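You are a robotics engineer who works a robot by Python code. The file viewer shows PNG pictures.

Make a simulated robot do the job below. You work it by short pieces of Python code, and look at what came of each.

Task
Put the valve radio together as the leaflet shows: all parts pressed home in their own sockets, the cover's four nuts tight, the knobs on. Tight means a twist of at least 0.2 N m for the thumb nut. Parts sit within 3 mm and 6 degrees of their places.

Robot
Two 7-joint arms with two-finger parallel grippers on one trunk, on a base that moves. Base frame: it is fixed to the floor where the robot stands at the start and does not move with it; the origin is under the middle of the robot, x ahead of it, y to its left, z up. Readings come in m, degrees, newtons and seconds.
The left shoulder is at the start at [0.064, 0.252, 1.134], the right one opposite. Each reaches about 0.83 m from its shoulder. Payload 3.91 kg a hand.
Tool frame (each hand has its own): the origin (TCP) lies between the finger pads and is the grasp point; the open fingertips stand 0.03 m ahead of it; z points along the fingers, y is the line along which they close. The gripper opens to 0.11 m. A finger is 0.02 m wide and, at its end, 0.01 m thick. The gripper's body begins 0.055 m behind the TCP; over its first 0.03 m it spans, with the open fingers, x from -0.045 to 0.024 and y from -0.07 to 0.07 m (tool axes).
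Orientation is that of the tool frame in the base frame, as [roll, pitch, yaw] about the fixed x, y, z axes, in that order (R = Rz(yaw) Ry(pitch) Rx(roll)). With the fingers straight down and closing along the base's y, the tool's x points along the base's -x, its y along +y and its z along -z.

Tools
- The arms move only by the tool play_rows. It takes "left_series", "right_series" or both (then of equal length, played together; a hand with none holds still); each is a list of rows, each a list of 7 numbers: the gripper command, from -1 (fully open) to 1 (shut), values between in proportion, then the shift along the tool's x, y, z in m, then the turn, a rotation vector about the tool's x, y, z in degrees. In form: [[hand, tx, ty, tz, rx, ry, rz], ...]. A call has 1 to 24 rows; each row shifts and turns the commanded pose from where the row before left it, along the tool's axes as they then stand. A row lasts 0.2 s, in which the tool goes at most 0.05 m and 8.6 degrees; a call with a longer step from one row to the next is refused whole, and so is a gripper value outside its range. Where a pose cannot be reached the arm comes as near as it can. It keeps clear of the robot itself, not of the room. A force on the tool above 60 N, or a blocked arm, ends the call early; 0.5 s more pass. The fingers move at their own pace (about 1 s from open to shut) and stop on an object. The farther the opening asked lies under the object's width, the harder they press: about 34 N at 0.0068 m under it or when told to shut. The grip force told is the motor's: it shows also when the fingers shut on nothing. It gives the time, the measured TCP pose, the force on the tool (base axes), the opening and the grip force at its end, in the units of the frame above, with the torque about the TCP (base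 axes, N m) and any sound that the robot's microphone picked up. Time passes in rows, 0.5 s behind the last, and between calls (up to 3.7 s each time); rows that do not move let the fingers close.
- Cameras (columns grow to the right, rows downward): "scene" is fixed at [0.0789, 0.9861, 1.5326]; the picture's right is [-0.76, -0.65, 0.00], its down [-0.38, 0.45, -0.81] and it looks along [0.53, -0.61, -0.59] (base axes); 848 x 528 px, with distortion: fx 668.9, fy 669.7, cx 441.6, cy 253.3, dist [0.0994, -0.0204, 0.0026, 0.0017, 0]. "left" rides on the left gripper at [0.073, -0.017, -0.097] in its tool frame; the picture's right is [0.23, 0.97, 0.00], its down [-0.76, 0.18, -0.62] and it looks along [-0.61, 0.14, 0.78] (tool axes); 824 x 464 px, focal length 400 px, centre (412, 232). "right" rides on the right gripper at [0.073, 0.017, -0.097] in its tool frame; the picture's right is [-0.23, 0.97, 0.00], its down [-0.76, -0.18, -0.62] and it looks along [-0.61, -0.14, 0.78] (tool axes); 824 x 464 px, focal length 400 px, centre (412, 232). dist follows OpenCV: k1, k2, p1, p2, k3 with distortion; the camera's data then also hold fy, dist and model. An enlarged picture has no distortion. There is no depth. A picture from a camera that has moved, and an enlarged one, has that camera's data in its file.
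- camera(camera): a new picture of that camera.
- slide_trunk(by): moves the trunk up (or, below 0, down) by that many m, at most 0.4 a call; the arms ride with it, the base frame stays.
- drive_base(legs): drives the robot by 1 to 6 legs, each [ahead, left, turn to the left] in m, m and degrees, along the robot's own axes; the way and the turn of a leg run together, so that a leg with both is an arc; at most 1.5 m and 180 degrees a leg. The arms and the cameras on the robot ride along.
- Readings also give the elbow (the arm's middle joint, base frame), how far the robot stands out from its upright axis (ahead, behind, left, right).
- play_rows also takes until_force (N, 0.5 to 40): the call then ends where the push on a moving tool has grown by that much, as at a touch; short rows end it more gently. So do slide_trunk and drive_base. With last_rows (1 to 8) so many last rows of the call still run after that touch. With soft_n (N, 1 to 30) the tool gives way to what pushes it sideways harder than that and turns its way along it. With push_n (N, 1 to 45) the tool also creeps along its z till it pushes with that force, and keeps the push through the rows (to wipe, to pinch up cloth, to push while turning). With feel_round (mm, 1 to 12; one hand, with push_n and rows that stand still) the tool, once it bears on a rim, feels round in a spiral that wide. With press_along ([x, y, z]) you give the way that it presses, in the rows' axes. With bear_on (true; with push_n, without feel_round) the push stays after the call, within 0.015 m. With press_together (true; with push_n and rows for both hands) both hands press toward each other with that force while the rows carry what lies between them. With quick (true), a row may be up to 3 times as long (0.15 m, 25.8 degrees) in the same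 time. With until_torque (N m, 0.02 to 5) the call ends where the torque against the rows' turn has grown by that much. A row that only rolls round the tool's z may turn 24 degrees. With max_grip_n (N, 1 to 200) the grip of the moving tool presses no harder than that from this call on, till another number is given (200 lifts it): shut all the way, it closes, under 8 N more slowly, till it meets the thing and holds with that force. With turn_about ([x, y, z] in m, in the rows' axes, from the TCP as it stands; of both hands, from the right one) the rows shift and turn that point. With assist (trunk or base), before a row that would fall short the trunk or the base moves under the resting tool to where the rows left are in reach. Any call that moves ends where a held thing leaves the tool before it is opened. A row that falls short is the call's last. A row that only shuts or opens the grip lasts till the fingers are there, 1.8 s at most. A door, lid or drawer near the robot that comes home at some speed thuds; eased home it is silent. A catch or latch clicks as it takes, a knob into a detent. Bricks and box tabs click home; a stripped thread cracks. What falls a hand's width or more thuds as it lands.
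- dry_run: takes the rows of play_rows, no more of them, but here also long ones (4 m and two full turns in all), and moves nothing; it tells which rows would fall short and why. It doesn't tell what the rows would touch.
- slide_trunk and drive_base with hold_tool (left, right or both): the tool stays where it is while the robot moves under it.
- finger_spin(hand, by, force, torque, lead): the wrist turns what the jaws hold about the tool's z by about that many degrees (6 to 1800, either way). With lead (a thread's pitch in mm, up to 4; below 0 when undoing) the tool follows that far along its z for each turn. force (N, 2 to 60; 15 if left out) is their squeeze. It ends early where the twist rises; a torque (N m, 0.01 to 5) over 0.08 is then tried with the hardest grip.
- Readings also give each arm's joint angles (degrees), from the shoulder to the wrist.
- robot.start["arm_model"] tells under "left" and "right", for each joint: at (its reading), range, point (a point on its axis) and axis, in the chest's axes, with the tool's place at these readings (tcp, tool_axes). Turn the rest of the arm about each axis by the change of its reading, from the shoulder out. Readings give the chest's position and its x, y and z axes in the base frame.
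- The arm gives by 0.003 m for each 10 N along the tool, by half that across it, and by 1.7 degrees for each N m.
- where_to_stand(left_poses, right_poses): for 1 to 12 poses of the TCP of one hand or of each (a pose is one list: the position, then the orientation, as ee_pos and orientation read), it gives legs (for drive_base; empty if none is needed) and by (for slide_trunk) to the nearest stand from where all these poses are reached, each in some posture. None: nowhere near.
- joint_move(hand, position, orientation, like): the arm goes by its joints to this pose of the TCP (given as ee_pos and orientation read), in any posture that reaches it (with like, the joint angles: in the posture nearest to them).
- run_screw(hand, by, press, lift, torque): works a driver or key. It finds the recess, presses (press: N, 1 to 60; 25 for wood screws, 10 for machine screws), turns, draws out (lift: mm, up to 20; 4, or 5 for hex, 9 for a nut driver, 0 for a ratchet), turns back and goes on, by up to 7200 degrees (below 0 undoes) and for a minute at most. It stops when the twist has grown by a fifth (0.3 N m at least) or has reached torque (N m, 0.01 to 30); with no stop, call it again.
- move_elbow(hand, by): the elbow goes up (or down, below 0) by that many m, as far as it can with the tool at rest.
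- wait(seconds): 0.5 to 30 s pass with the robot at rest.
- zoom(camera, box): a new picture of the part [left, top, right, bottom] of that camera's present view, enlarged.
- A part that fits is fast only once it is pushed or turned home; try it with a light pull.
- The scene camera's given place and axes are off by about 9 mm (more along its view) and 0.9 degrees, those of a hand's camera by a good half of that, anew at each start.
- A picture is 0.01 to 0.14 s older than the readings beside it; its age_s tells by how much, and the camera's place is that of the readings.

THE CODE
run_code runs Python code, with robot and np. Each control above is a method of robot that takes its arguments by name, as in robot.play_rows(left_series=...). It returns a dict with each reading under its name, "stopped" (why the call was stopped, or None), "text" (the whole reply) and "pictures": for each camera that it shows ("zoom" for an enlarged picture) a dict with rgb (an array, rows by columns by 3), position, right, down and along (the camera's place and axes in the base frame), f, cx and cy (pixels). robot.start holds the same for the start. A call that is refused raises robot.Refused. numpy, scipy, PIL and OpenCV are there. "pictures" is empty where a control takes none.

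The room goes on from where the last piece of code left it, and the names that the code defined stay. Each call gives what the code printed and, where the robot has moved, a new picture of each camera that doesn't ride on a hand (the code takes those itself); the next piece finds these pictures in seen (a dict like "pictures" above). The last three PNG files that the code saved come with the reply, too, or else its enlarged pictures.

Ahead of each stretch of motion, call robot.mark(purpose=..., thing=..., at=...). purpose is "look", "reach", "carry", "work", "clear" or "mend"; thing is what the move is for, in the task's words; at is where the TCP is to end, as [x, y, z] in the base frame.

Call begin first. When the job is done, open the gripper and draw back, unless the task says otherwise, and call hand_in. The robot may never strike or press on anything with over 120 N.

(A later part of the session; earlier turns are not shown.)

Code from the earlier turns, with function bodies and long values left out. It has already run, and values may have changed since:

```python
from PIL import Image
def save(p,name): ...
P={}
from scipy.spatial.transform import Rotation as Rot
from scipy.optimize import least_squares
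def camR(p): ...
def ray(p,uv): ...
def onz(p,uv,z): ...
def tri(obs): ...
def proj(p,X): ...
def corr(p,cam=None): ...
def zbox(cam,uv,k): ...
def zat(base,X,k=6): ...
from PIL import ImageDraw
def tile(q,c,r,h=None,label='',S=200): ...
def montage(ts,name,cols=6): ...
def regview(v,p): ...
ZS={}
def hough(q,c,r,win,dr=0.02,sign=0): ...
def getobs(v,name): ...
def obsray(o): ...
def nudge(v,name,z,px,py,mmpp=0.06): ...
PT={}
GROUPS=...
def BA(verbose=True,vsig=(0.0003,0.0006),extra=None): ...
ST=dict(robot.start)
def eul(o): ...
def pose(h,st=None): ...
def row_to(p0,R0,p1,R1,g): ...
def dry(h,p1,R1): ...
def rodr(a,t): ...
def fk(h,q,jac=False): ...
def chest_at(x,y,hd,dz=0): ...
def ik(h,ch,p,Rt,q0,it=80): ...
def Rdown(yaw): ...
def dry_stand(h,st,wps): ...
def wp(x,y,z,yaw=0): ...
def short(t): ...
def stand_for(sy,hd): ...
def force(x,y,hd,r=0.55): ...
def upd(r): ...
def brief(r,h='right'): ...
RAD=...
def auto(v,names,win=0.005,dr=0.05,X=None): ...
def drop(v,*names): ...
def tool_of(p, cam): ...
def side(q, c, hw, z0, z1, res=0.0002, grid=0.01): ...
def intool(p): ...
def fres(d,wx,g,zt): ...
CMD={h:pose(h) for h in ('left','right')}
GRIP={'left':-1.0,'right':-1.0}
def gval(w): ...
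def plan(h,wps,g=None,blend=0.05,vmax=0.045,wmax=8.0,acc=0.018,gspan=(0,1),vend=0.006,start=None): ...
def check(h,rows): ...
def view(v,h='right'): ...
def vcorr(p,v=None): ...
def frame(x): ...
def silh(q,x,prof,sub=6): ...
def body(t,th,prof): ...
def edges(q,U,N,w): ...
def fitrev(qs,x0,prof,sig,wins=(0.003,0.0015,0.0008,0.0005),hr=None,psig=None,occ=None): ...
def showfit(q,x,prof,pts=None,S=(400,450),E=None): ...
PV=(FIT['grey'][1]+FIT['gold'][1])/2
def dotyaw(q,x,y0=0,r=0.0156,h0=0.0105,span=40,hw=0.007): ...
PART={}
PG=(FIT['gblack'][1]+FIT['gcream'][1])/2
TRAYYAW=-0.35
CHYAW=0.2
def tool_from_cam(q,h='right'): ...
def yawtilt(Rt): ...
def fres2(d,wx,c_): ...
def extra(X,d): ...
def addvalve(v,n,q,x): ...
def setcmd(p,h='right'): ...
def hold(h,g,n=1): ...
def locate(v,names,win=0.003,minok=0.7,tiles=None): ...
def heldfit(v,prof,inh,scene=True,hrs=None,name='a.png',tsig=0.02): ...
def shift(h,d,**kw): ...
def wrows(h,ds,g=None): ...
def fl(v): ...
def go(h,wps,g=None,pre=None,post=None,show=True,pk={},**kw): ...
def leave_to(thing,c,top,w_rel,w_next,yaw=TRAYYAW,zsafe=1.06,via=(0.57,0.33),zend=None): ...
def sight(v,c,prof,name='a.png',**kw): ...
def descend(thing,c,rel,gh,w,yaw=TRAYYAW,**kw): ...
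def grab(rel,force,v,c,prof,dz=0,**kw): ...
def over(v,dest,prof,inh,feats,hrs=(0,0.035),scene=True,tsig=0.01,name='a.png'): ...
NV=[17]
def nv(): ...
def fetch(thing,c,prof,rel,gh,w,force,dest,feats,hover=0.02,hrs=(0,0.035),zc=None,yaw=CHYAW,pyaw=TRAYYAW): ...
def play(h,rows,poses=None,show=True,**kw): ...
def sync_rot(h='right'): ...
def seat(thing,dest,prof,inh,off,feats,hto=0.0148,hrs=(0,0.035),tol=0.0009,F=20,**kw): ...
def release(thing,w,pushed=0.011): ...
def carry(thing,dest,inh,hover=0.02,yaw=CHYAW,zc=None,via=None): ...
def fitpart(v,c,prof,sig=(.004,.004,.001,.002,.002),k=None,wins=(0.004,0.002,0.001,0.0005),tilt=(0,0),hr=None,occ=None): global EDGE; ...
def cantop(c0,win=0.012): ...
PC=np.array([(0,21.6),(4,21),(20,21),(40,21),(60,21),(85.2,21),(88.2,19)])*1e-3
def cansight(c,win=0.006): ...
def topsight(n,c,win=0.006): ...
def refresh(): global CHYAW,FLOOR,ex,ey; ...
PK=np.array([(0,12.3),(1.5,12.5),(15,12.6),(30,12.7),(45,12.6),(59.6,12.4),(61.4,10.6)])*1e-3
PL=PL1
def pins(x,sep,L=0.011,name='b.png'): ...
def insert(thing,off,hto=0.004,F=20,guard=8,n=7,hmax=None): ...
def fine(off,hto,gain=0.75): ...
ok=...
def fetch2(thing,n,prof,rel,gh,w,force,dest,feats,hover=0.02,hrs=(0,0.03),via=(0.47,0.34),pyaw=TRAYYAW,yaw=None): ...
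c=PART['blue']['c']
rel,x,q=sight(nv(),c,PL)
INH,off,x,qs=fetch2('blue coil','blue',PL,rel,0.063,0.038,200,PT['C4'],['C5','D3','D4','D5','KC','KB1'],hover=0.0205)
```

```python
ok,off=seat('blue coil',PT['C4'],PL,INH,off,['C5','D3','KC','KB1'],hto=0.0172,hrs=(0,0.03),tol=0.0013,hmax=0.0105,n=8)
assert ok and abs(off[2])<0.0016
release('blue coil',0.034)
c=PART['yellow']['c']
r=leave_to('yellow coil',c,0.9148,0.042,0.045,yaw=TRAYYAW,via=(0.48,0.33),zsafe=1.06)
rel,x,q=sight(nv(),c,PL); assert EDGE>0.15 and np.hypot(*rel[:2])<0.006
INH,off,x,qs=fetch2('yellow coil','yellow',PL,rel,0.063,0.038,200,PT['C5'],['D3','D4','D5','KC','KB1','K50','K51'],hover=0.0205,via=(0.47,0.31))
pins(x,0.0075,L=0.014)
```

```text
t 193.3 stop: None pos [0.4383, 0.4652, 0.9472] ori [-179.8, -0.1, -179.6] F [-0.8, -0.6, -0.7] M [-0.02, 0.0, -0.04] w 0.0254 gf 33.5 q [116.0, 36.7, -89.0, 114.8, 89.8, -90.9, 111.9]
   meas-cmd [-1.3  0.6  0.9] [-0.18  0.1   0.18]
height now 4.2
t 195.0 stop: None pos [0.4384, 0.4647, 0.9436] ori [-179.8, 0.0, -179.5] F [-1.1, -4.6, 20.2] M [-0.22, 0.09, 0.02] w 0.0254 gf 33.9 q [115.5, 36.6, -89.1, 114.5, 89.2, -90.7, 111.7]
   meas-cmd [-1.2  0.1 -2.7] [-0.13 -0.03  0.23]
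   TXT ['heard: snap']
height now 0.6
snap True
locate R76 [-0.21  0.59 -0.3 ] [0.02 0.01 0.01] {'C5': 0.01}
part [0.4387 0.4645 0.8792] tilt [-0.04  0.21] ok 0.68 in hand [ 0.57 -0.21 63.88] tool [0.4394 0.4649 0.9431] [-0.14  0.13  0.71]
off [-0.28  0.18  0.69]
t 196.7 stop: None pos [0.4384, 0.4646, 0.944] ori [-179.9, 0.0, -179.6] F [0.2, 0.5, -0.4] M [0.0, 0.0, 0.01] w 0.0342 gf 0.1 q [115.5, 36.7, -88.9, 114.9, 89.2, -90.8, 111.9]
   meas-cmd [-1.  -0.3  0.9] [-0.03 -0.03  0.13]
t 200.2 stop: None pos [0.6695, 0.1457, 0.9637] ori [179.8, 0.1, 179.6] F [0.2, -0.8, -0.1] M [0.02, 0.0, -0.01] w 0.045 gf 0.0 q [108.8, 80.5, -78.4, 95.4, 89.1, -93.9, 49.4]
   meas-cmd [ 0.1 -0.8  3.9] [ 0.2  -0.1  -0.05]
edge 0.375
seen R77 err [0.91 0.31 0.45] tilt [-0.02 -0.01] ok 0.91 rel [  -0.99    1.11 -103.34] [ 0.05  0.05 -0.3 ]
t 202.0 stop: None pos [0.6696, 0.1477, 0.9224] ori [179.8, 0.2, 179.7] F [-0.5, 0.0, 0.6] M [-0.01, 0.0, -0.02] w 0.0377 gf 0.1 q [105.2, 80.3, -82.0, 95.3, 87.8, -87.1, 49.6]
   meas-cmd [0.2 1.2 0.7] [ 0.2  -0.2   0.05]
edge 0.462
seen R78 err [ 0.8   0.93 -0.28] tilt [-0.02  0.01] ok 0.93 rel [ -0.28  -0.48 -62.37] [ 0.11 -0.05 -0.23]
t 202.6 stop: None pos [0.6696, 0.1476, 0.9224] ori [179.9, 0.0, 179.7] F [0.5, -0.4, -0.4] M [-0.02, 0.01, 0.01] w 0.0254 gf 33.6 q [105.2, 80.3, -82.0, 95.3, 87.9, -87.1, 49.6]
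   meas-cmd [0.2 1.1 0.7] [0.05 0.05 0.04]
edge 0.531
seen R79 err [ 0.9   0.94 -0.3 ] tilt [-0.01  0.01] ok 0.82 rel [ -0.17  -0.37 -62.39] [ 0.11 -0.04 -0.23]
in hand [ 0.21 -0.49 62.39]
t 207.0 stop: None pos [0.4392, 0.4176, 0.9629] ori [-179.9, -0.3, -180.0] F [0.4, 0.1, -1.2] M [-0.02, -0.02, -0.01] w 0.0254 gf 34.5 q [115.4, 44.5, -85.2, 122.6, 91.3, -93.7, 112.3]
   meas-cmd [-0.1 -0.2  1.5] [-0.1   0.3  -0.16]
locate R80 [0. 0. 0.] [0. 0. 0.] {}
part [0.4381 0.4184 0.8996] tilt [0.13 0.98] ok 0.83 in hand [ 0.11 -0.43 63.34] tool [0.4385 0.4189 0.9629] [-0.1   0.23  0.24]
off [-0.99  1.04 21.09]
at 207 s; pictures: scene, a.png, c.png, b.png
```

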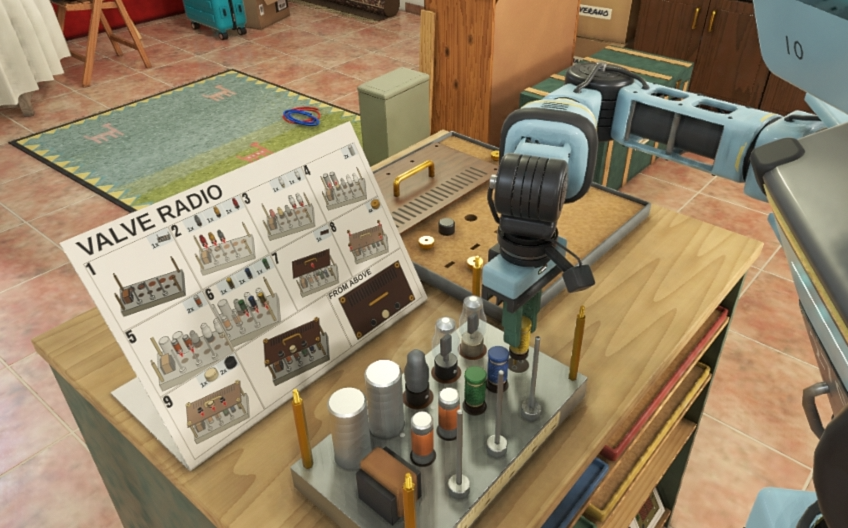

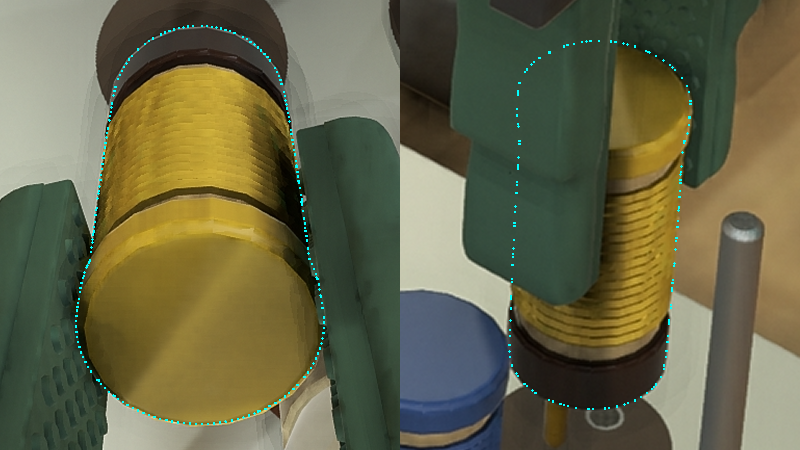

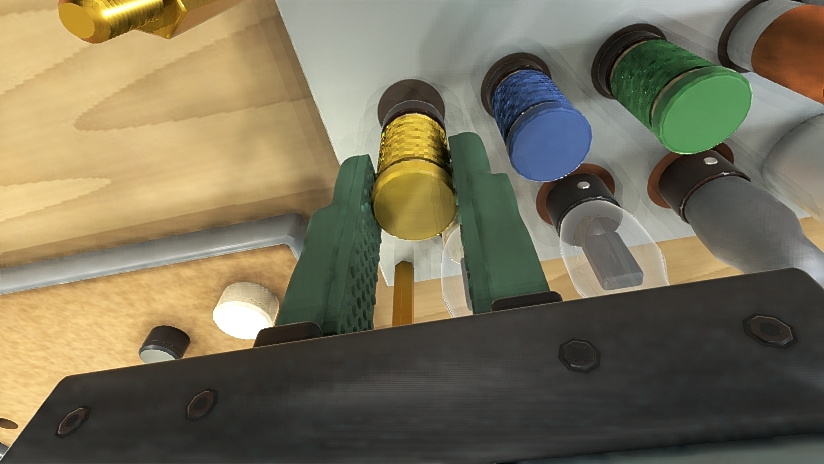

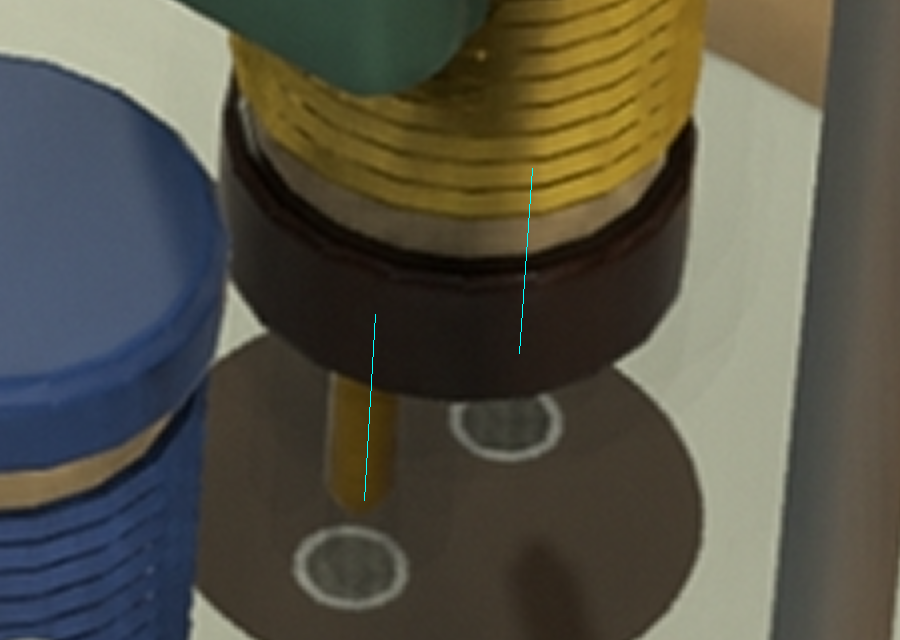

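```python
RAD['C5']=0.0153; v=f'R{NV[0]}'; tl=[]
locate(v,['C5','pFR','KC','KB1'],minok=0.35,tiles=tl,win=0.002); montage(tl,'b.png')
x,qs,pt,Rt=heldfit(v,PL,INH,hrs=(0,0.03),tsig=0.01); off=x[:3]-PT['C5']; print(off*1e3); setcmd(pt)
```

```text
locate R80 [ 0.25 -0.   -0.96] [ 0.12  0.03 -0.01] {'C5': 0.03, 'pFR': 0.0, 'KC': 0.19, 'KB1': 0.11}
part [0.438  0.4187 0.8995] tilt [-0.1   0.51] ok 0.8 in hand [ 0.38 -0.47 62.43] tool [0.4387 0.4191 0.9619] [0.02 0.27 0.23]
[-1.0986  1.313  20.9794]
at 207 s; pictures: b.png, a.png
```

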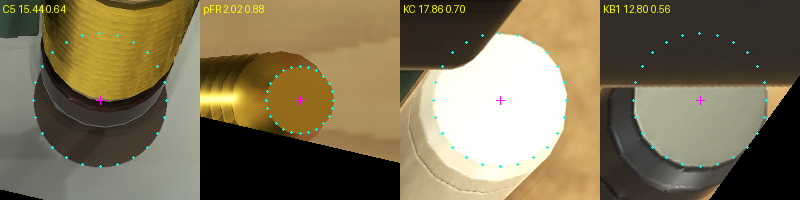

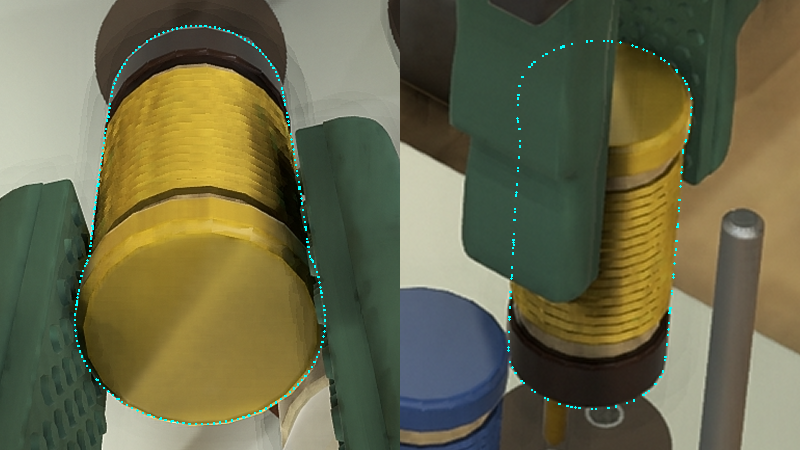

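```python
MINOK=[0.35]
def over(v,dest,prof,inh,feats,hrs=(0,0.035),scene=True,tsig=0.01,name='a.png'):
    view(v); locate(v,feats,minok=MINOK[0],win=0.0025); x,qs,pt,Rt=heldfit(v,prof,inh,scene=scene,hrs=hrs,tsig=tsig,name=name); off=x[:3]-dest; print('off',(off*1e3).round(2)); setcmd(pt); return off,x,qs
ok,off=seat('yellow coil',PT['C5'],PL,INH,off,['C5','pFR','KC'],hto=0.0172,hrs=(0,0.03),tol=0.0013,hmax=0.0105,n=8)
```

```text
t 207.8 stop: None pos [0.44, 0.4166, 0.9596] ori [-179.9, -0.3, -180.0] F [0.3, -0.4, 0.1] M [-0.01, 0.03, 0.03] w 0.0254 gf 34.3 q [114.9, 44.8, -85.4, 122.7, 90.8, -93.4, 112.1]
   meas-cmd [ 0.5 -1.5  1.5] [-0.08  0.22 -0.12]
locate R81 [ 0.34 -0.27 -0.68] [-0.11 -0.08  0.13] {'C5': 0.04, 'pFR': 0.02, 'KC': 0.03}
part [0.4388 0.4175 0.8959] tilt [-0.18  0.41] ok 0.74 in hand [ 0.4  -0.45 62.25] tool [0.4395 0.418  0.9582] [-0.    0.28  0.29]
off [-0.26  0.18 17.42]
t 209.4 stop: None pos [0.4404, 0.4169, 0.9442] ori [-179.9, -0.3, -180.0] F [-0.6, 0.8, -0.5] M [0.03, 0.03, 0.02] w 0.0254 gf 34.4 q [113.3, 45.0, -86.2, 122.7, 88.8, -92.3, 111.9]
   meas-cmd [ 0.6 -0.9 -0.5] [-0.06  0.17 -0.09]
height now 2.0
t 211.3 stop: None pos [0.4384, 0.4181, 0.9418] ori [179.8, 0.0, -179.8] F [-1.8, -0.1, 17.9] M [-0.08, 0.08, -0.02] w 0.0254 gf 33.6 q [112.9, 45.0, -86.2, 122.8, 88.2, -92.2, 111.8]
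   meas-cmd [-1.4  0.3 -2.9] [ 0.26 -0.17  0.13]
   TXT ['heard: snap']
height now -0.4
snap True
locate R82 [ 0.76  0.4  -0.08] [ 0.01 -0.02  0.07] {'C5': 0.01, 'KC': 0.01}
part [0.4388 0.4175 0.8794] tilt [0.19 0.19] ok 0.73 in hand [ 0.36 -0.34 62.31] tool [0.4393 0.4176 0.9417] [0.23 0.06 0.3 ]
off [-0.26  0.14  0.88]
at 211 s; pictures: scene, a.png
```

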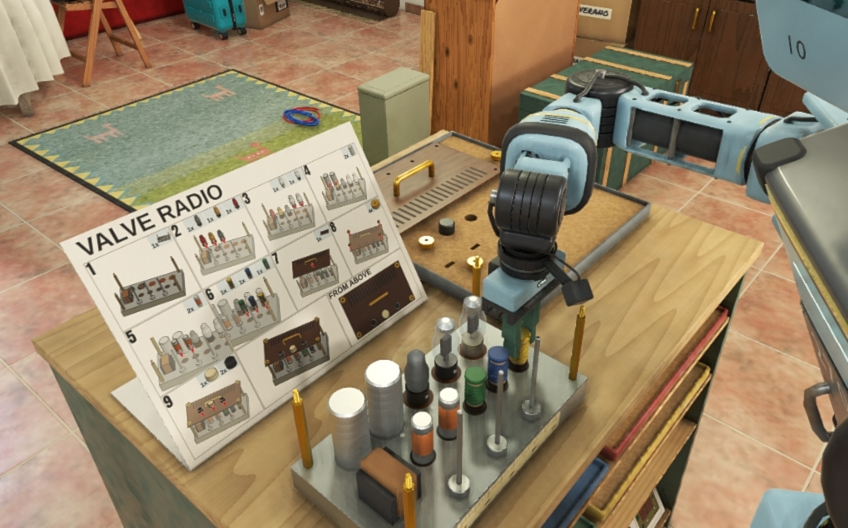

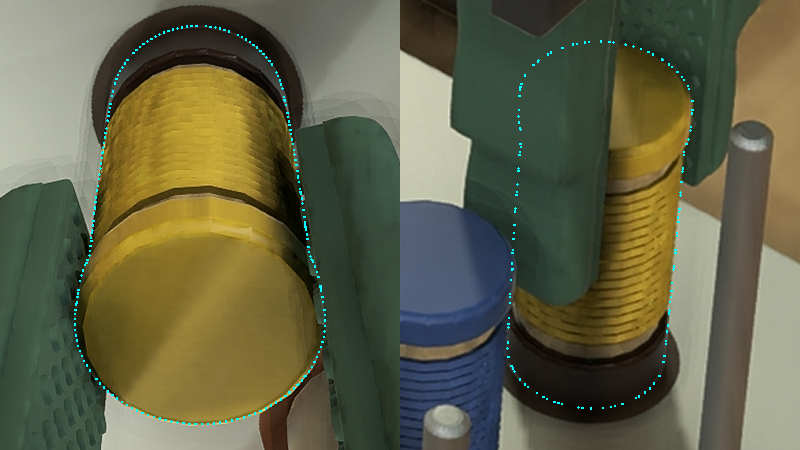

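```python
qh=corr(ZS['handleS']); zt_=PT['hNR'][2]
la,lb=onz(qh,(319,366),zt_),onz(qh,(529,249),zt_); print('legs',la,lb,(la+lb)/2)
CVY=-0.61; cx_=Rot.from_euler('z',CVY,degrees=True).apply([1,0,0]); cy_=Rot.from_euler('z',CVY,degrees=True).apply([0,1,0])
CVC=(PT['hNR']+PT['hNL'])/2+cx_*0.0799; print('centre',CVC)
def onplane(q,uv,p0,n): o,d=ray(q,uv); return o+d*((p0-o)@n)/(d@n)
print('bar mid',onplane(qh,(420,213),CVC,cx_),'top',onplane(qh,(414,199),CVC,cx_))
qr=vcorr(ZS['handleR'],'R48'); print('bar from hand',onplane(qr,(230,290),CVC,cx_), 'legs',onz(qr,(195,88),zt_),onz(qr,(440,320),zt_))
im=Image.fromarray(qh['rgb']); d=ImageDraw.Draw(im); im2=Image.fromarray(qr['rgb']); d2=ImageDraw.Draw(im2)
pts=[CVC+cy_*a+[0,0,h] for a,h in((-.045,0),(-.045,.032),(.045,.032),(.045,0))]
d.line([tuple(u) for u in proj(qh,pts)],fill=(0,0,255)); d2.line([tuple(u) for u in proj(qr,pts)],fill=(0,0,255)); im.save('a.png'); im2.save('b.png')
CHC=(PT['pFL']+PT['pFR']+PT['pBL']+PT['pBR'])/4; print('chassis centre',CHC)
zp=zat(P['S0'],PT['pFL']-[0,0,0.01],6); side(corr(zp),PT['pFL'],0.015,0.965,1.01,res=0.00006,grid=0.005).save('c.png')
Sc=corr(P['S0']); print('leaf',tri([(Sc,(352,122))]+[(vcorr(P['R2'],'R2'),(824,60))])[0] if False else '', [onz(Sc,(352,122),z) for z in (1.0,1.03,1.06,1.09)])
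```

```text
legs [0.8791 0.1906 0.8712] [0.8781 0.0901 0.8712] [0.8786 0.1404 0.8712]
centre [0.8781 0.1407 0.8712]
bar mid [0.8782 0.1424 0.9065] top [0.8782 0.1449 0.9125]
bar from hand [0.878  0.1323 0.9036] legs [0.8788 0.0921 0.8712] [0.8798 0.1919 0.8712]
chassis centre [0.4507 0.5464 0.9994]
leaf  [array([0.97  , 0.2058, 1.    ]), array([0.9197, 0.2498, 1.03  ]), array([0.8694, 0.2939, 1.06  ]), array([0.8192, 0.3379, 1.09  ])]
at 211 s; pictures: a.png, b.png, c.png
```

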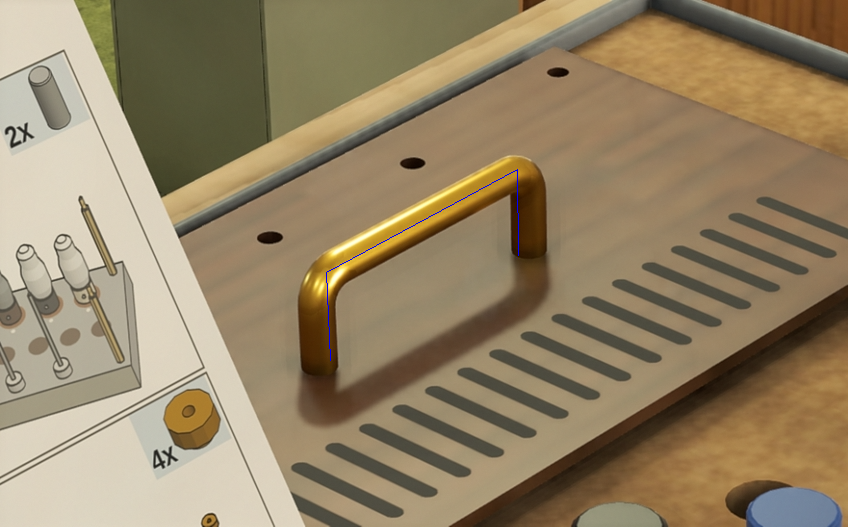

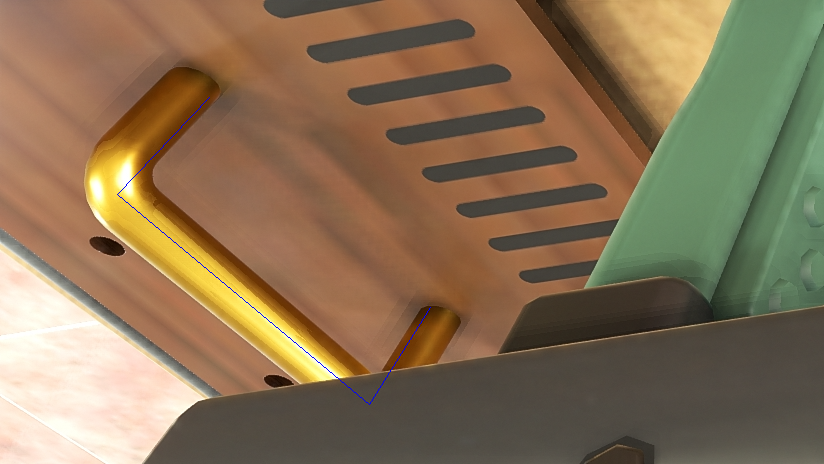

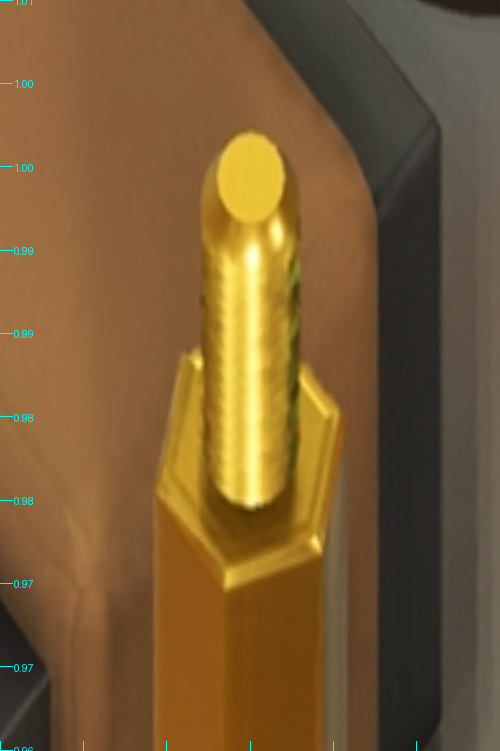

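```python
BARH=0.034
def covtool(cx,cy,cz,turn,al=20,back=0.0,bz=0.013):
    Rz=Rot.from_euler('z',CVY+turn,degrees=True); Rt=Rz*Rot.from_euler('y',-al,degrees=True)*Rdown(-90)
    return (np.array([cx,cy,cz+BARH])-Rt.apply([0,0,bz+back]),Rt)
def dryseq(h,wps):
    p0,R0=CMD[h]; rows=[]
    for w in wps: rows.append(row_to(p0,R0,w[0],w[1],-1)); p0,R0=np.array(w[0]),w[1]
    try: return robot.dry_run(**{h+'_series':rows})['text']
    except robot.Refused as e: return 'REF '+str(e)
TURN=180+CHYAW-CVY; p=CMD['right'][0]
for al in (16,20,24):
  for (mx,my) in ((0.66,0.12),(0.62,0.15)):
    seq=[wp(p[0],p[1],1.06,0),wp(0.56,0.28,1.05,-25),covtool(*CVC,0,al,back=0.06),covtool(*CVC,0,al),covtool(CVC[0]-0.005,CVC[1],0.905,0,al),covtool(0.78,my,0.93,20,al),covtool(mx+0.03,my,0.95,60,al),covtool(mx,my,0.97,100,al),covtool(mx-0.06,my+0.02,1.0,140,al),covtool(0.5,0.22,1.035,170,al),covtool(0.46,0.4,1.035,TURN,al),covtool(CHC[0],CHC[1],1.035,TURN,al),covtool(CHC[0],CHC[1],0.987,TURN,al)]
    print(al,mx,short(dryseq('right',seq)))
```

```text
16 0.66 every row is in reach
16 0.62 every row is in reach
20 0.66 every row is in reach
20 0.62 every row is in reach
24 0.66 every row is in reach
24 0.62 every row is in reach
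at 211 s; pictures: scene
```

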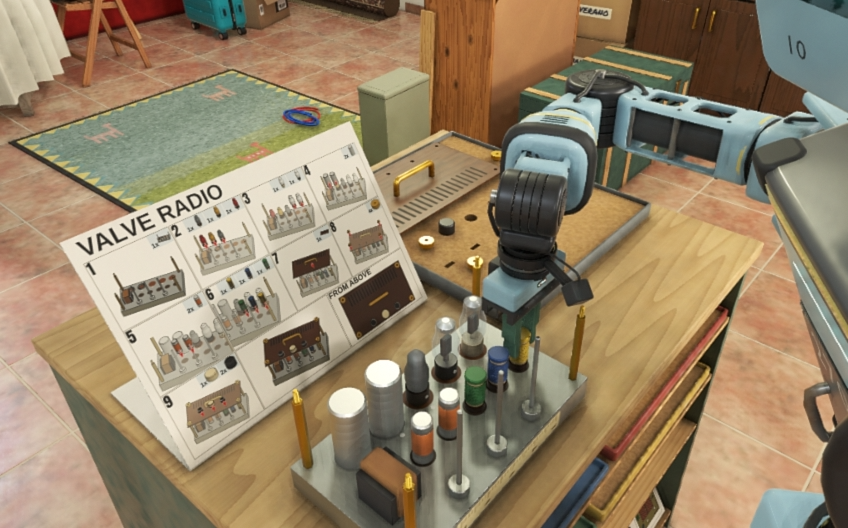

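```python
AL=18
release('yellow coil',0.034)
p=CMD['right'][0]; pre=covtool(*CVC,0,AL,back=0.052)
robot.mark(purpose='reach',thing='cover',at=fl(pre[0]))
r=go('right',[wp(p[0],p[1],1.065,0)+(0.03,),wp(0.54,0.27,1.055,-28)+(0.12,),covtool(*CVC,0,AL,back=0.10)+(0.04,),pre],g=gval(0.04),gspan=(0.3,0.7))
v=nv(); save(view(v),'a.png')
```

```text
t 212.8 stop: None pos [0.4383, 0.4181, 0.9422] ori [179.8, 0.1, -179.9] F [0.1, 0.2, -0.5] M [-0.01, 0.04, 0.0] w 0.0346 gf 0.1 q [112.9, 44.9, -86.1, 123.0, 88.2, -92.3, 112.1]
   meas-cmd [-1.   0.5  0.5] [ 0.26 -0.27  0.03]
t 217.1 stop: None pos [0.8619, 0.141, 0.9713] ori [162.3, 0.1, 89.5] F [-0.6, -1.2, 0.0] M [0.02, -0.01, 0.01] w 0.0406 gf 0.1 q [114.2, 58.5, -80.2, 48.6, 76.6, -78.4, 115.1]
   meas-cmd [3.9 0.  4.3] [-0.1   0.3   0.11]
at 217 s; pictures: scene, a.png
```

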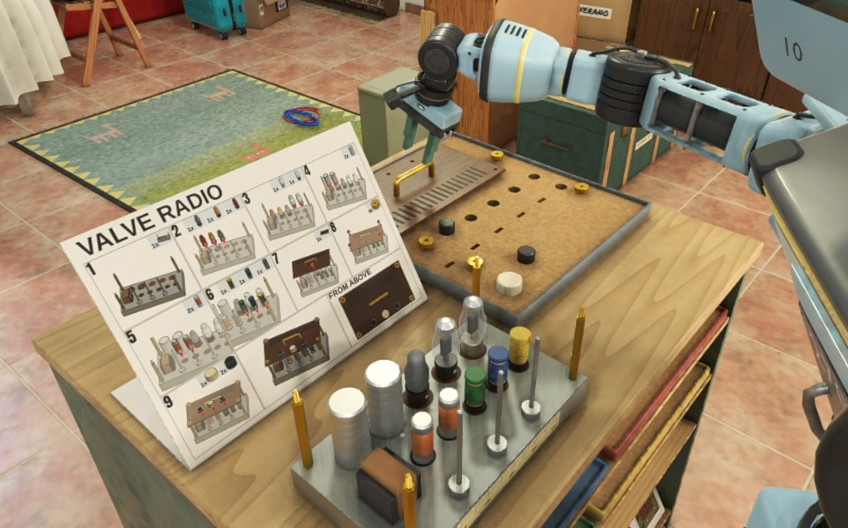

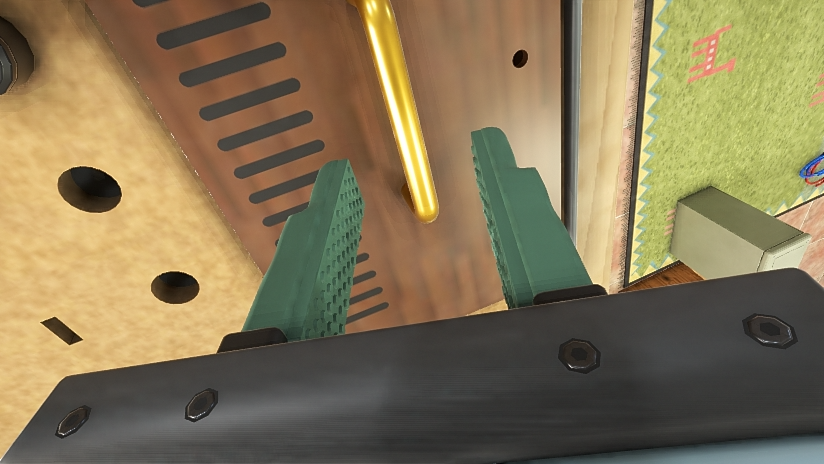

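```python
for n in ('hNR','hNL','hFR'): RAD[n]=0.0041
for n in ('hS1','hS2','hS3'): RAD[n]=0.0045
locate(v,['hS2','hS1'],win=0.003)
pv=vcorr(P[v],v); pt,Rt=tool_from_cam(pv); BAR=CVC+[0,0,BARH]; print('bar in tool',Rt.inv().apply(BAR-pt)*1e3, 'bar dir in tool',Rt.inv().apply(cy_))
q=vcorr(zbox('right',(410,120),2),v); im=Image.fromarray(q['rgb']); d=ImageDraw.Draw(im); ty=Rt.apply([0,1,0])
for s_ in (-1,0,1): d.line([tuple(u) for u in proj(q,[BAR+cy_*a+ty*s_*0.00575 for a in(-.04,.04)])],fill=(0,0,255))
im.save('a.png')
ts=[]
for n,s_,pr in (('can','V1',PC),('can','V2',PC),('grey','V3',PV),('gb','V4',PG),('gc','V5',PG),('cap','C1',PK),('cap','C2',PK),('green','C3',PL),('blue','C4',PL),('yellow','C5',PL)):
    q=corr(zat(P['S0'],PT[s_]+[0,0,pr[-1,0]/2],5)); x,_,_,ok=fitrev([q],np.r_[PT[s_],0,0],pr,[.0002,.0002,.003,.02,.02],wins=(0.002,0.001,0.0005)); print(n,s_,((x[:3]-PT[s_])*1e3).round(1),np.degrees(x[3:]).round(1),round(ok,2)); ts.append(showfit(q,x,pr,S=(260,400)))
montage(ts,'b.png',5)
```

```text
locate R83 [-0.54 -1.17  0.02] [-0.04  0.02 -0.03] {'hS2': 0.01}
bar in tool [-0.4662 -3.3144 67.5141] bar dir in tool [1.     0.0021 0.0021]
can V1 [ 0.   0.2 -0.1] [0.3 0.3] 0.69
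can V2 [-0.   0.1 -0.9] [0.6 1. ] 0.77
grey V3 [0.  0.  0.6] [-0.1  0.2] 0.93
gb V4 [0.1 0.  1. ] [-0.5 -0.2] 0.64
gc V5 [0.1 0.  0.8] [-0.3  0.1] 0.75
cap C1 [0.1 0.  0.6] [-0.4 -0.6] 0.9
cap C2 [0.  0.  0.7] [-0.6 -0.6] 0.77
green C3 [-0.1 -0.   0.2] [0.5 0.5] 0.78
blue C4 [0.1 0.  0.7] [0.2 0. ] 0.87
yellow C5 [-0.1 -0.1  0.5] [0.5 0.4] 0.7
at 217 s; pictures: a.png, b.png
```

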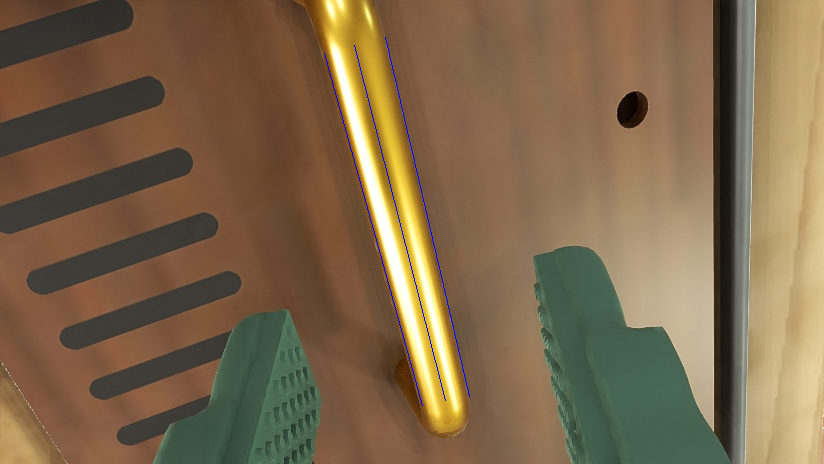

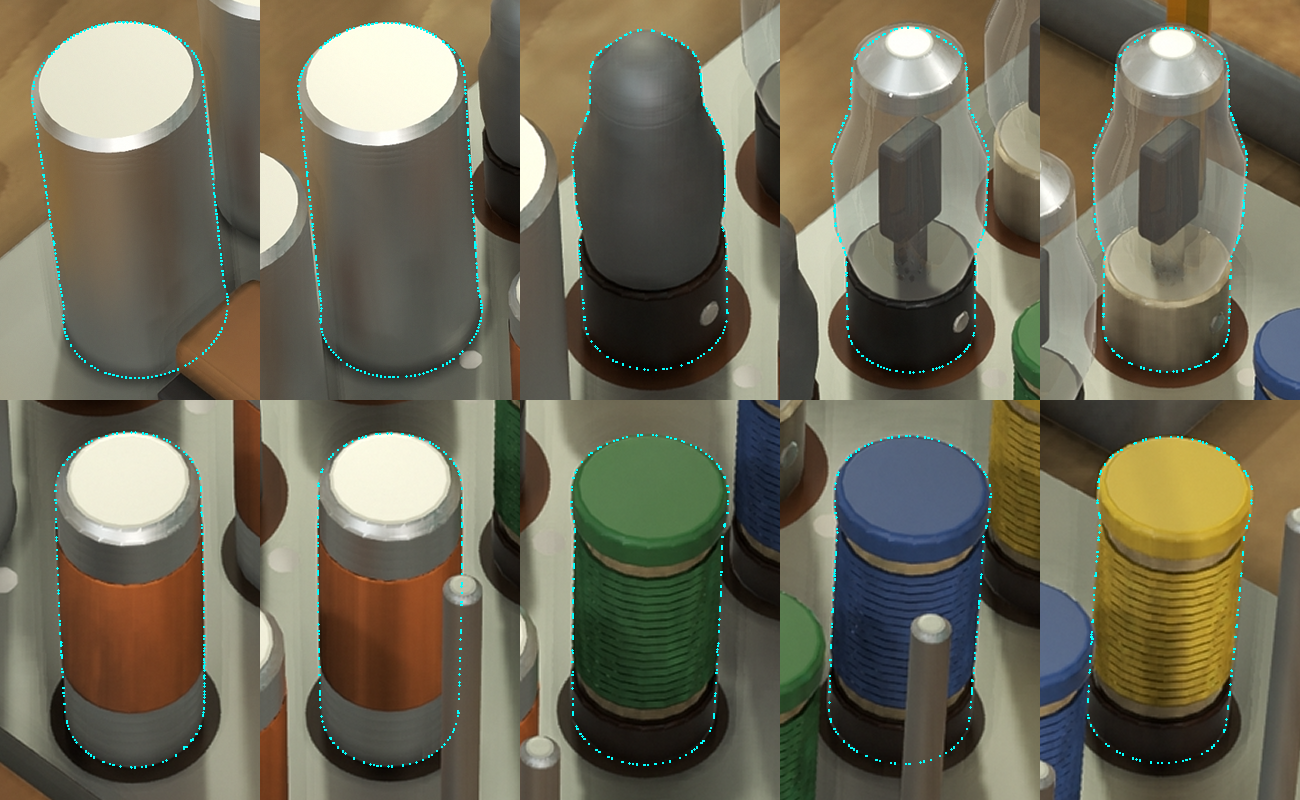

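```python
setcmd(pt); gp=covtool(*CVC,0,AL)
robot.mark(purpose='reach',thing='cover',at=fl(gp[0]))
r=go('right',[gp],g=gval(0.03),vmax=0.022,acc=0.012,vend=0.004)
v=nv(); view(v); locate(v,['hS2','hS3'],win=0.003); pv=vcorr(P[v],v); pt,Rt=tool_from_cam(pv); bt=Rt.inv().apply(BAR-pt); print('bar in tool',bt*1e3); setcmd(pt)
assert np.linalg.norm(bt-[0,0,0.013])<0.005
g=GRIP['right']; rows=([[g,float(bt[0]),float(bt[1]),0,0,0,0]] if np.hypot(*bt[:2])>0.0008 else [])+hold('right',1,1)
r=play('right',rows,max_grip_n=200)
v=nv(); view(v); locate(v,['hS2','hS3'],win=0.003); pv=vcorr(P[v],v); pt,Rt=tool_from_cam(pv); bt=Rt.inv().apply(BAR-pt); print('bar in tool',bt*1e3); save(P[v],'a.png'); save(zat(P['S0'],BAR,5),'b.png')
```

```text
t 218.5 stop: None pos [0.8751, 0.1401, 0.919] ori [162.0, -0.1, 89.5] F [-0.5, 0.0, 0.4] M [-0.02, -0.02, 0.02] w 0.0302 gf 0.2 q [108.3, 54.9, -79.0, 41.2, 77.1, -72.0, 111.8]
   meas-cmd [ 1.  -0.7  1.4] [ 0.1  -0.    0.11]
locate R84 [ 0.07 -1.02  0.23] [ 0.02 -0.01 -0.11] {'hS2': 0.06, 'hS3': 0.05}
bar in tool [ 0.1277  0.7799 12.8209]
t 219.3 stop: None pos [0.8726, 0.1406, 0.9198] ori [162.0, -0.1, 89.5] F [0.1, -0.4, 0.6] M [-0.04, -0.01, -0.01] w 0.0112 gf 34.4 q [108.3, 55.1, -79.0, 41.6, 77.1, -72.0, 112.0]
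   meas-cmd [-0.8 -0.   2.6] [ 0.07 -0.    0.08]
locate R85 [-0.31 -0.86 -0.63] [ 0.03  0.02 -0.06] {'hS2': 0.04, 'hS3': 0.04}
bar in tool [ 1.1227  0.1935 12.9963]
at 219 s; pictures: scene, a.png, b.png
```

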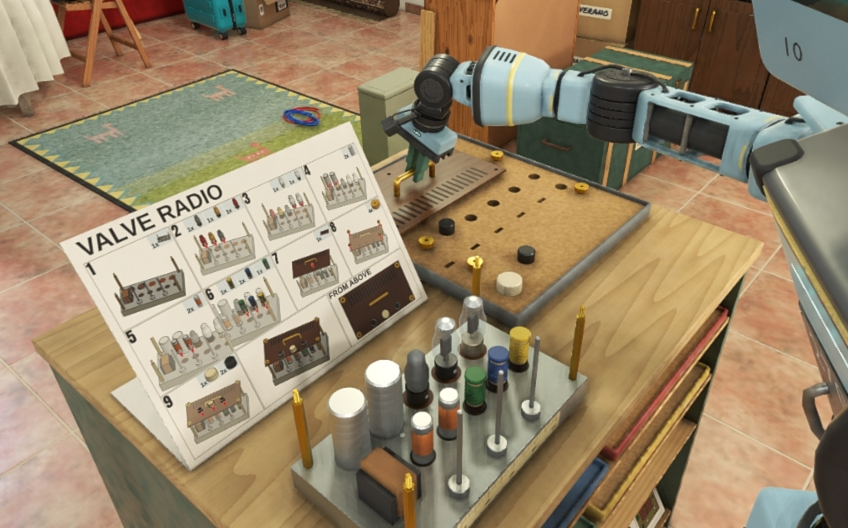

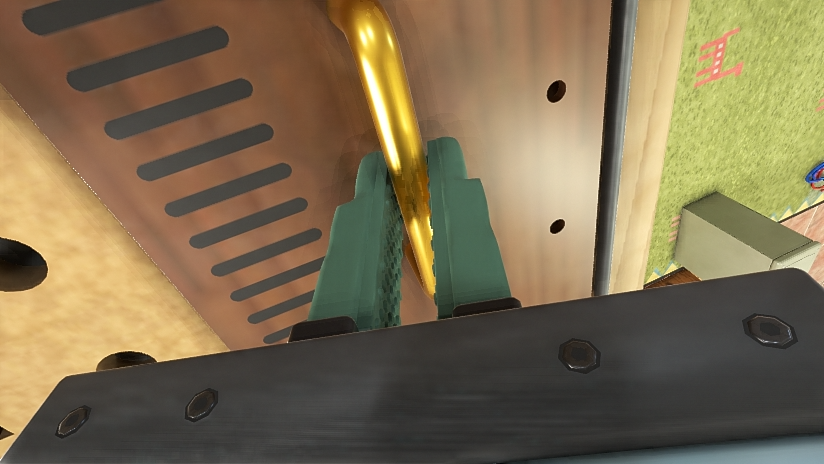

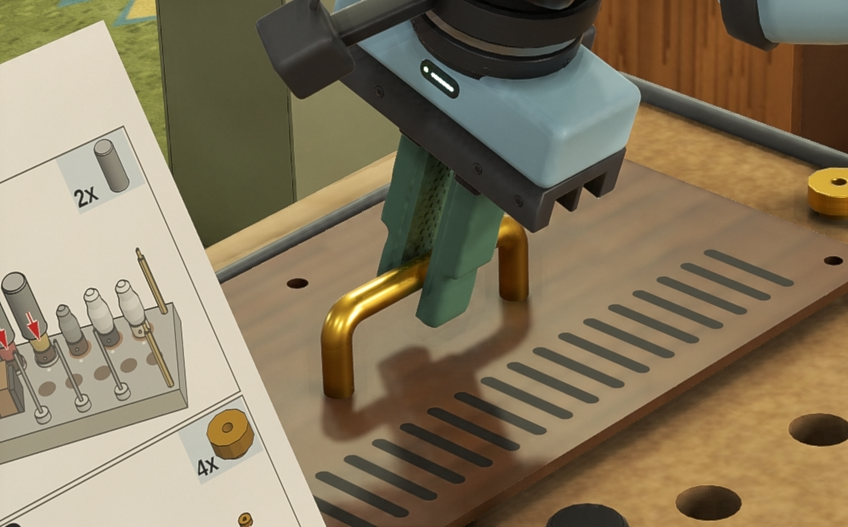

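```python
CT=(Rt.inv().apply(CVC-pt), Rt.inv()*Rot.from_euler('z',CVY,degrees=True))   # cover frame in the tool
HL={n:Rot.from_euler('z',CVY,degrees=True).inv().apply(PT[n]-CVC) for n in GROUPS['cover']}; print({n:(a*1e3).round(1) for n,a in HL.items()})
setcmd(pt)
def clear_of(poses):
    e=np.array([[sx*0.095,t*0.17,-0.006] for sx in(-1,1) for t in np.linspace(-1,1,15)]+[[t*0.095,sy*0.17,-0.006] for sy in(-1,1) for t in np.linspace(-1,1,9)]); out=[]
    for p,Rr in poses:
        Q=p+Rr.apply(CT[0]+CT[1].apply(e))
        dl=np.hypot(np.maximum(0.36-Q[:,1],0),np.maximum((0.65+(Q[:,2]-0.845)*0.53-Q[:,0])*0.88,0)).min()
        dc=np.linalg.norm(np.maximum(np.maximum([0.355,0.375,0.84]-Q,Q-[0.545,0.72,1.005]),0),axis=1).min()
        out.append((dl,dc,Q[:,2].min()-0.86))
    return np.array(out)
A1=[covtool(CVC[0]-0.004,CVC[1],0.915,0,AL)+(0.025,),covtool(0.77,0.125,0.935,25,AL)+(0.05,),covtool(0.68,0.115,0.955,85,AL)]
A2=[covtool(0.59,0.14,1.0,135,AL)+(0.06,),covtool(0.50,0.22,1.04,172,AL)+(0.06,),covtool(0.455,0.42,1.04,TURN,AL)+(0.06,),covtool(CHC[0],CHC[1],1.028,TURN,AL)]
kw=dict(vmax=0.04,wmax=8,acc=0.008,vend=0.004)
r1,p1=plan('right',A1,**kw); r2,p2=plan('right',A2,start=p1[-1],**kw); print(len(r1),len(r2),clear_of(p1).min(0),clear_of(p2).min(0))
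print(check('right',r1))
assert clear_of(p1)[:,:2].min()>0.03
robot.mark(purpose='carry',thing='cover',at=fl(covtool(CHC[0],CHC[1],0.988,TURN,AL)[0]))
r=go('right',A1,**kw)
v=nv(); save(view(v),'a.png')
```

```text
{'hNR': array([ -79.9, -154.9,    0. ]), 'hNL': array([-79.9, 154.9,  -0. ]), 'hFR': array([  79.8, -155. ,   -0. ]), 'hS2': array([72.3, -0.1, -0. ]), 'hS3': array([ 71.9, -69.9,  -0. ]), 'hS1': array([72.4, 69. , -0. ])}
18 25 [0.0388 0.1098 0.0102] [0.0568 0.0089 0.0897]
every row is in reach
t 223.2 stop: None pos [0.6765, 0.1099, 1.0027] ori [162.4, 0.1, 174.3] F [0.4, -0.5, -2.7] M [-0.02, 0.03, 0.03] w 0.0112 gf 33.8 q [108.8, 89.7, -73.4, 91.8, 103.2, -86.4, 42.6]
   meas-cmd [-3.1 -1.1  1.3] [-0.41 -0.06 -0.09]
at 223 s; pictures: scene, a.png
```

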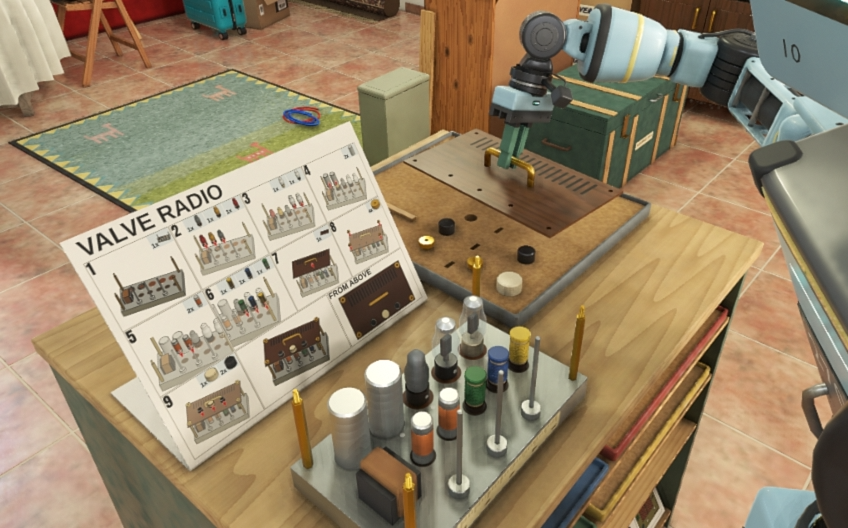

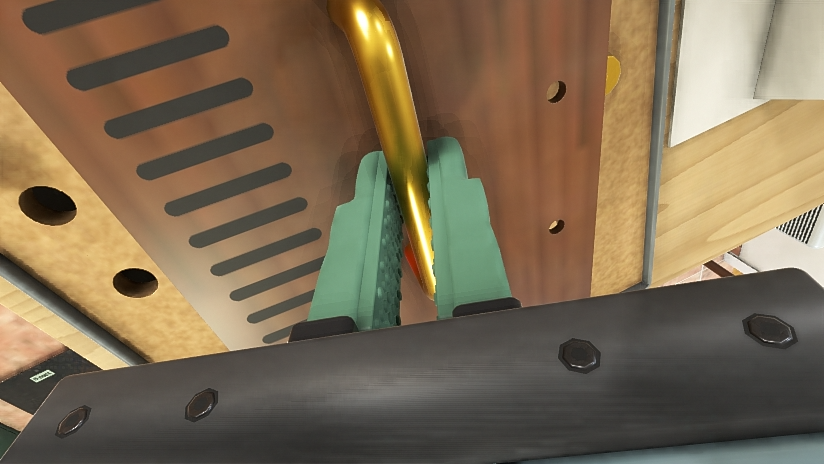

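```python
A2=[covtool(0.60,0.12,1.005,135,AL)+(0.06,),covtool(0.51,0.19,1.043,172,AL)+(0.06,),covtool(0.455,0.40,1.043,TURN,AL)+(0.06,),covtool(CHC[0],CHC[1],1.03,TURN,AL)]
kw=dict(vmax=0.043,wmax=8.4,acc=0.009,vend=0.003)
r2,p2=plan('right',A2,**kw); cl=clear_of(p2); print(len(r2),cl.min(0),cl[:,1].round(3)); assert cl[:,:2].min()>0.017 and len(r2)<=24
r=go('right',A2,**kw)
v=nv(); save(view(v),'a.png')
```

```text
25 [0.0673 0.0187 0.0896] [0.151 0.159 0.17  0.177 0.18  0.172 0.156 0.13  0.095 0.051 0.027 0.024 0.029 0.032 0.032 0.032 0.032 0.03  0.028 0.025 0.023 0.021 0.02  0.019 0.019]
Traceback (most recent call last):
  File "code93", line 4, in <module>
    r2,p2=plan('right',A2,**kw); cl=clear_of(p2); print(len(r2),cl.min(0),cl[:,1].round(3)); assert cl[:,:2].min()>0.017 and len(r2)<=24
                                                                                                    ^^^^^^^^^^^^^^^^^^^^^^^^^^^^^^^^^^^^
AssertionError
at 223 s; pictures: none, as the robot has not moved
```

```python
kw=dict(vmax=0.046,wmax=8.4,acc=0.011,vend=0.003)
r2,p2=plan('right',A2,**kw); cl=clear_of(p2); print(len(r2),cl.min(0))
if len(r2)>24:
    kw=dict(vmax=0.046,wmax=8.5,acc=0.014,vend=0.004); r2,p2=plan('right',A2,**kw); cl=clear_of(p2); print(len(r2),cl.min(0))
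assert cl[:,:2].min()>0.017 and len(r2)<=24
r=go('right',A2,**kw)
v=nv(); save(view(v),'a.png')
```

```text
24 [0.0663 0.0187 0.0898]
t 228.5 stop: None pos [0.4515, 0.5451, 1.0768] ori [162.1, 0.1, -89.8] F [-0.3, -1.4, -2.3] M [0.04, -0.03, -0.01] w 0.0112 gf 34.8 q [123.0, 22.7, -78.4, 83.7, 112.5, -101.8, 10.3]
   meas-cmd [-3.2 -1.3  0.4] [ 0.1  -0.1   0.04]
at 228 s; pictures: scene, a.png
```

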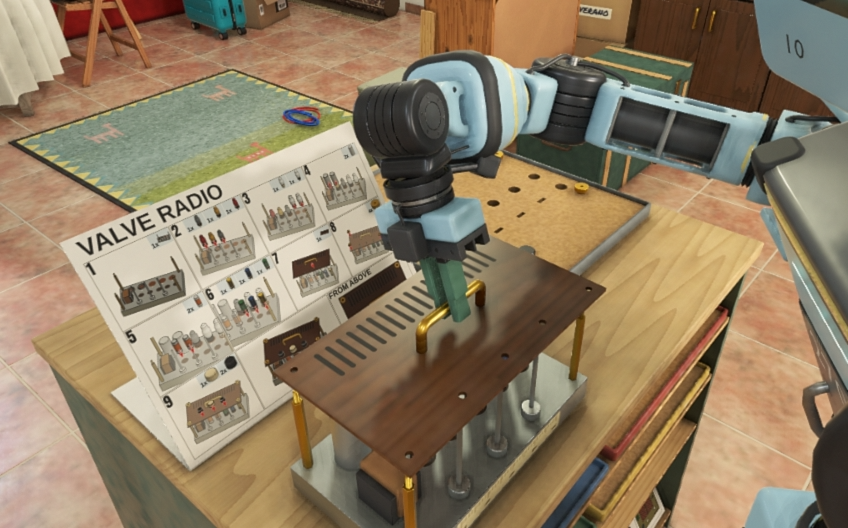

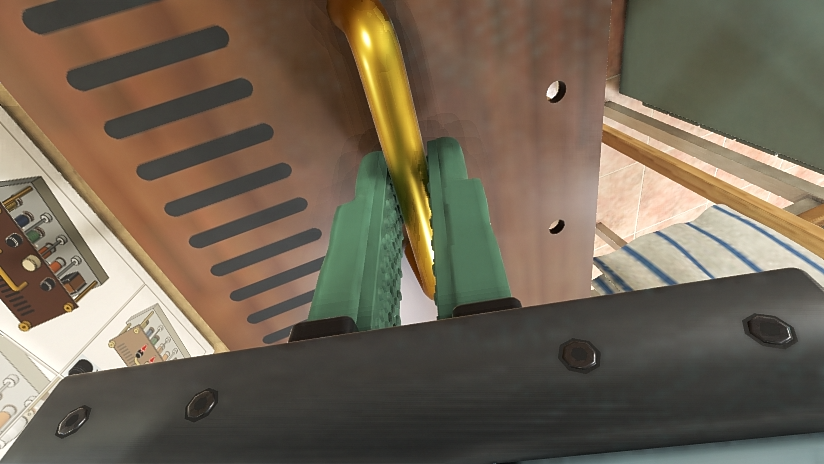

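```python
HN=['pFL','pBL','pFR','sh1','sh2','sh3']
HM={n:np.r_[(PT[n]-CHC)[:2],0] for n in HN+['pBR']}
def coverfit(v,names=HN,tiles='b.png',c0=None):
    pt,Rt=tool_from_cam(corr(P[v])); pt=(pt+pose('right')[0])/2
    cc=pt+Rt.apply(CT[0]); Rc_=Rt*CT[1]*Rot.from_euler('z',-(180+CHYAW),degrees=True); x0=np.r_[cc,Rc_.as_rotvec()]
    Sc=corr(P['S0']); ob=[]; ts=[]
    for n in names:
        X=cc+Rc_.apply(HM[n]); q=corr(zat(P['S0'],X,6)); c_,r_,ok=hough(q,X,0.0041 if n[0]=='p' else 0.0045,0.003,0.06); ts.append(tile(q,c_,r_,h=0.008,label=f'{n} {r_*1e3:.2f} {ok:.2f}'))
        d_=(c_-q['position'])@camR(q)
        if ok>0.5: ob.append((n,d_[:2]/d_[2]))
    def f(x):
        r=[]
        for n,nn in ob: c_=(x[:3]+Rot.from_rotvec(x[3:]).apply(HM[n])-Sc['position'])@camR(Sc); r+=list((c_[:2]/c_[2]-nn)*c_[2]/0.0001)
        return np.r_[r,(x-x0)/[.0008,.0008,.0008,.004,.004,.003]]
    s=least_squares(f,x0,loss='soft_l1',x_scale=1e-3); montage(ts,tiles)
    print('by hand',((x0[:3]-CHC)*1e3).round(2),np.degrees(x0[3:]).round(2),'\nfit',((s.x[:3]-CHC)*1e3).round(2),np.degrees(s.x[3:]).round(2),s.fun.round(1)); return s.x
xc=coverfit(v)
```

```text
by hand [-3.37 -2.11 30.69] [ 0.05 -0.21 -0.01] 
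fit [-3.16 -1.16 29.48] [ 0.09 -0.28 -0.36] [ 0.4  0.2 -0.2  0.   0.1  0.  -0.2 -1.2 -0.2  1.1  0.1 -0.4  0.3  1.2 -1.5  0.2 -0.3 -2.1]
at 228 s; pictures: b.png
```

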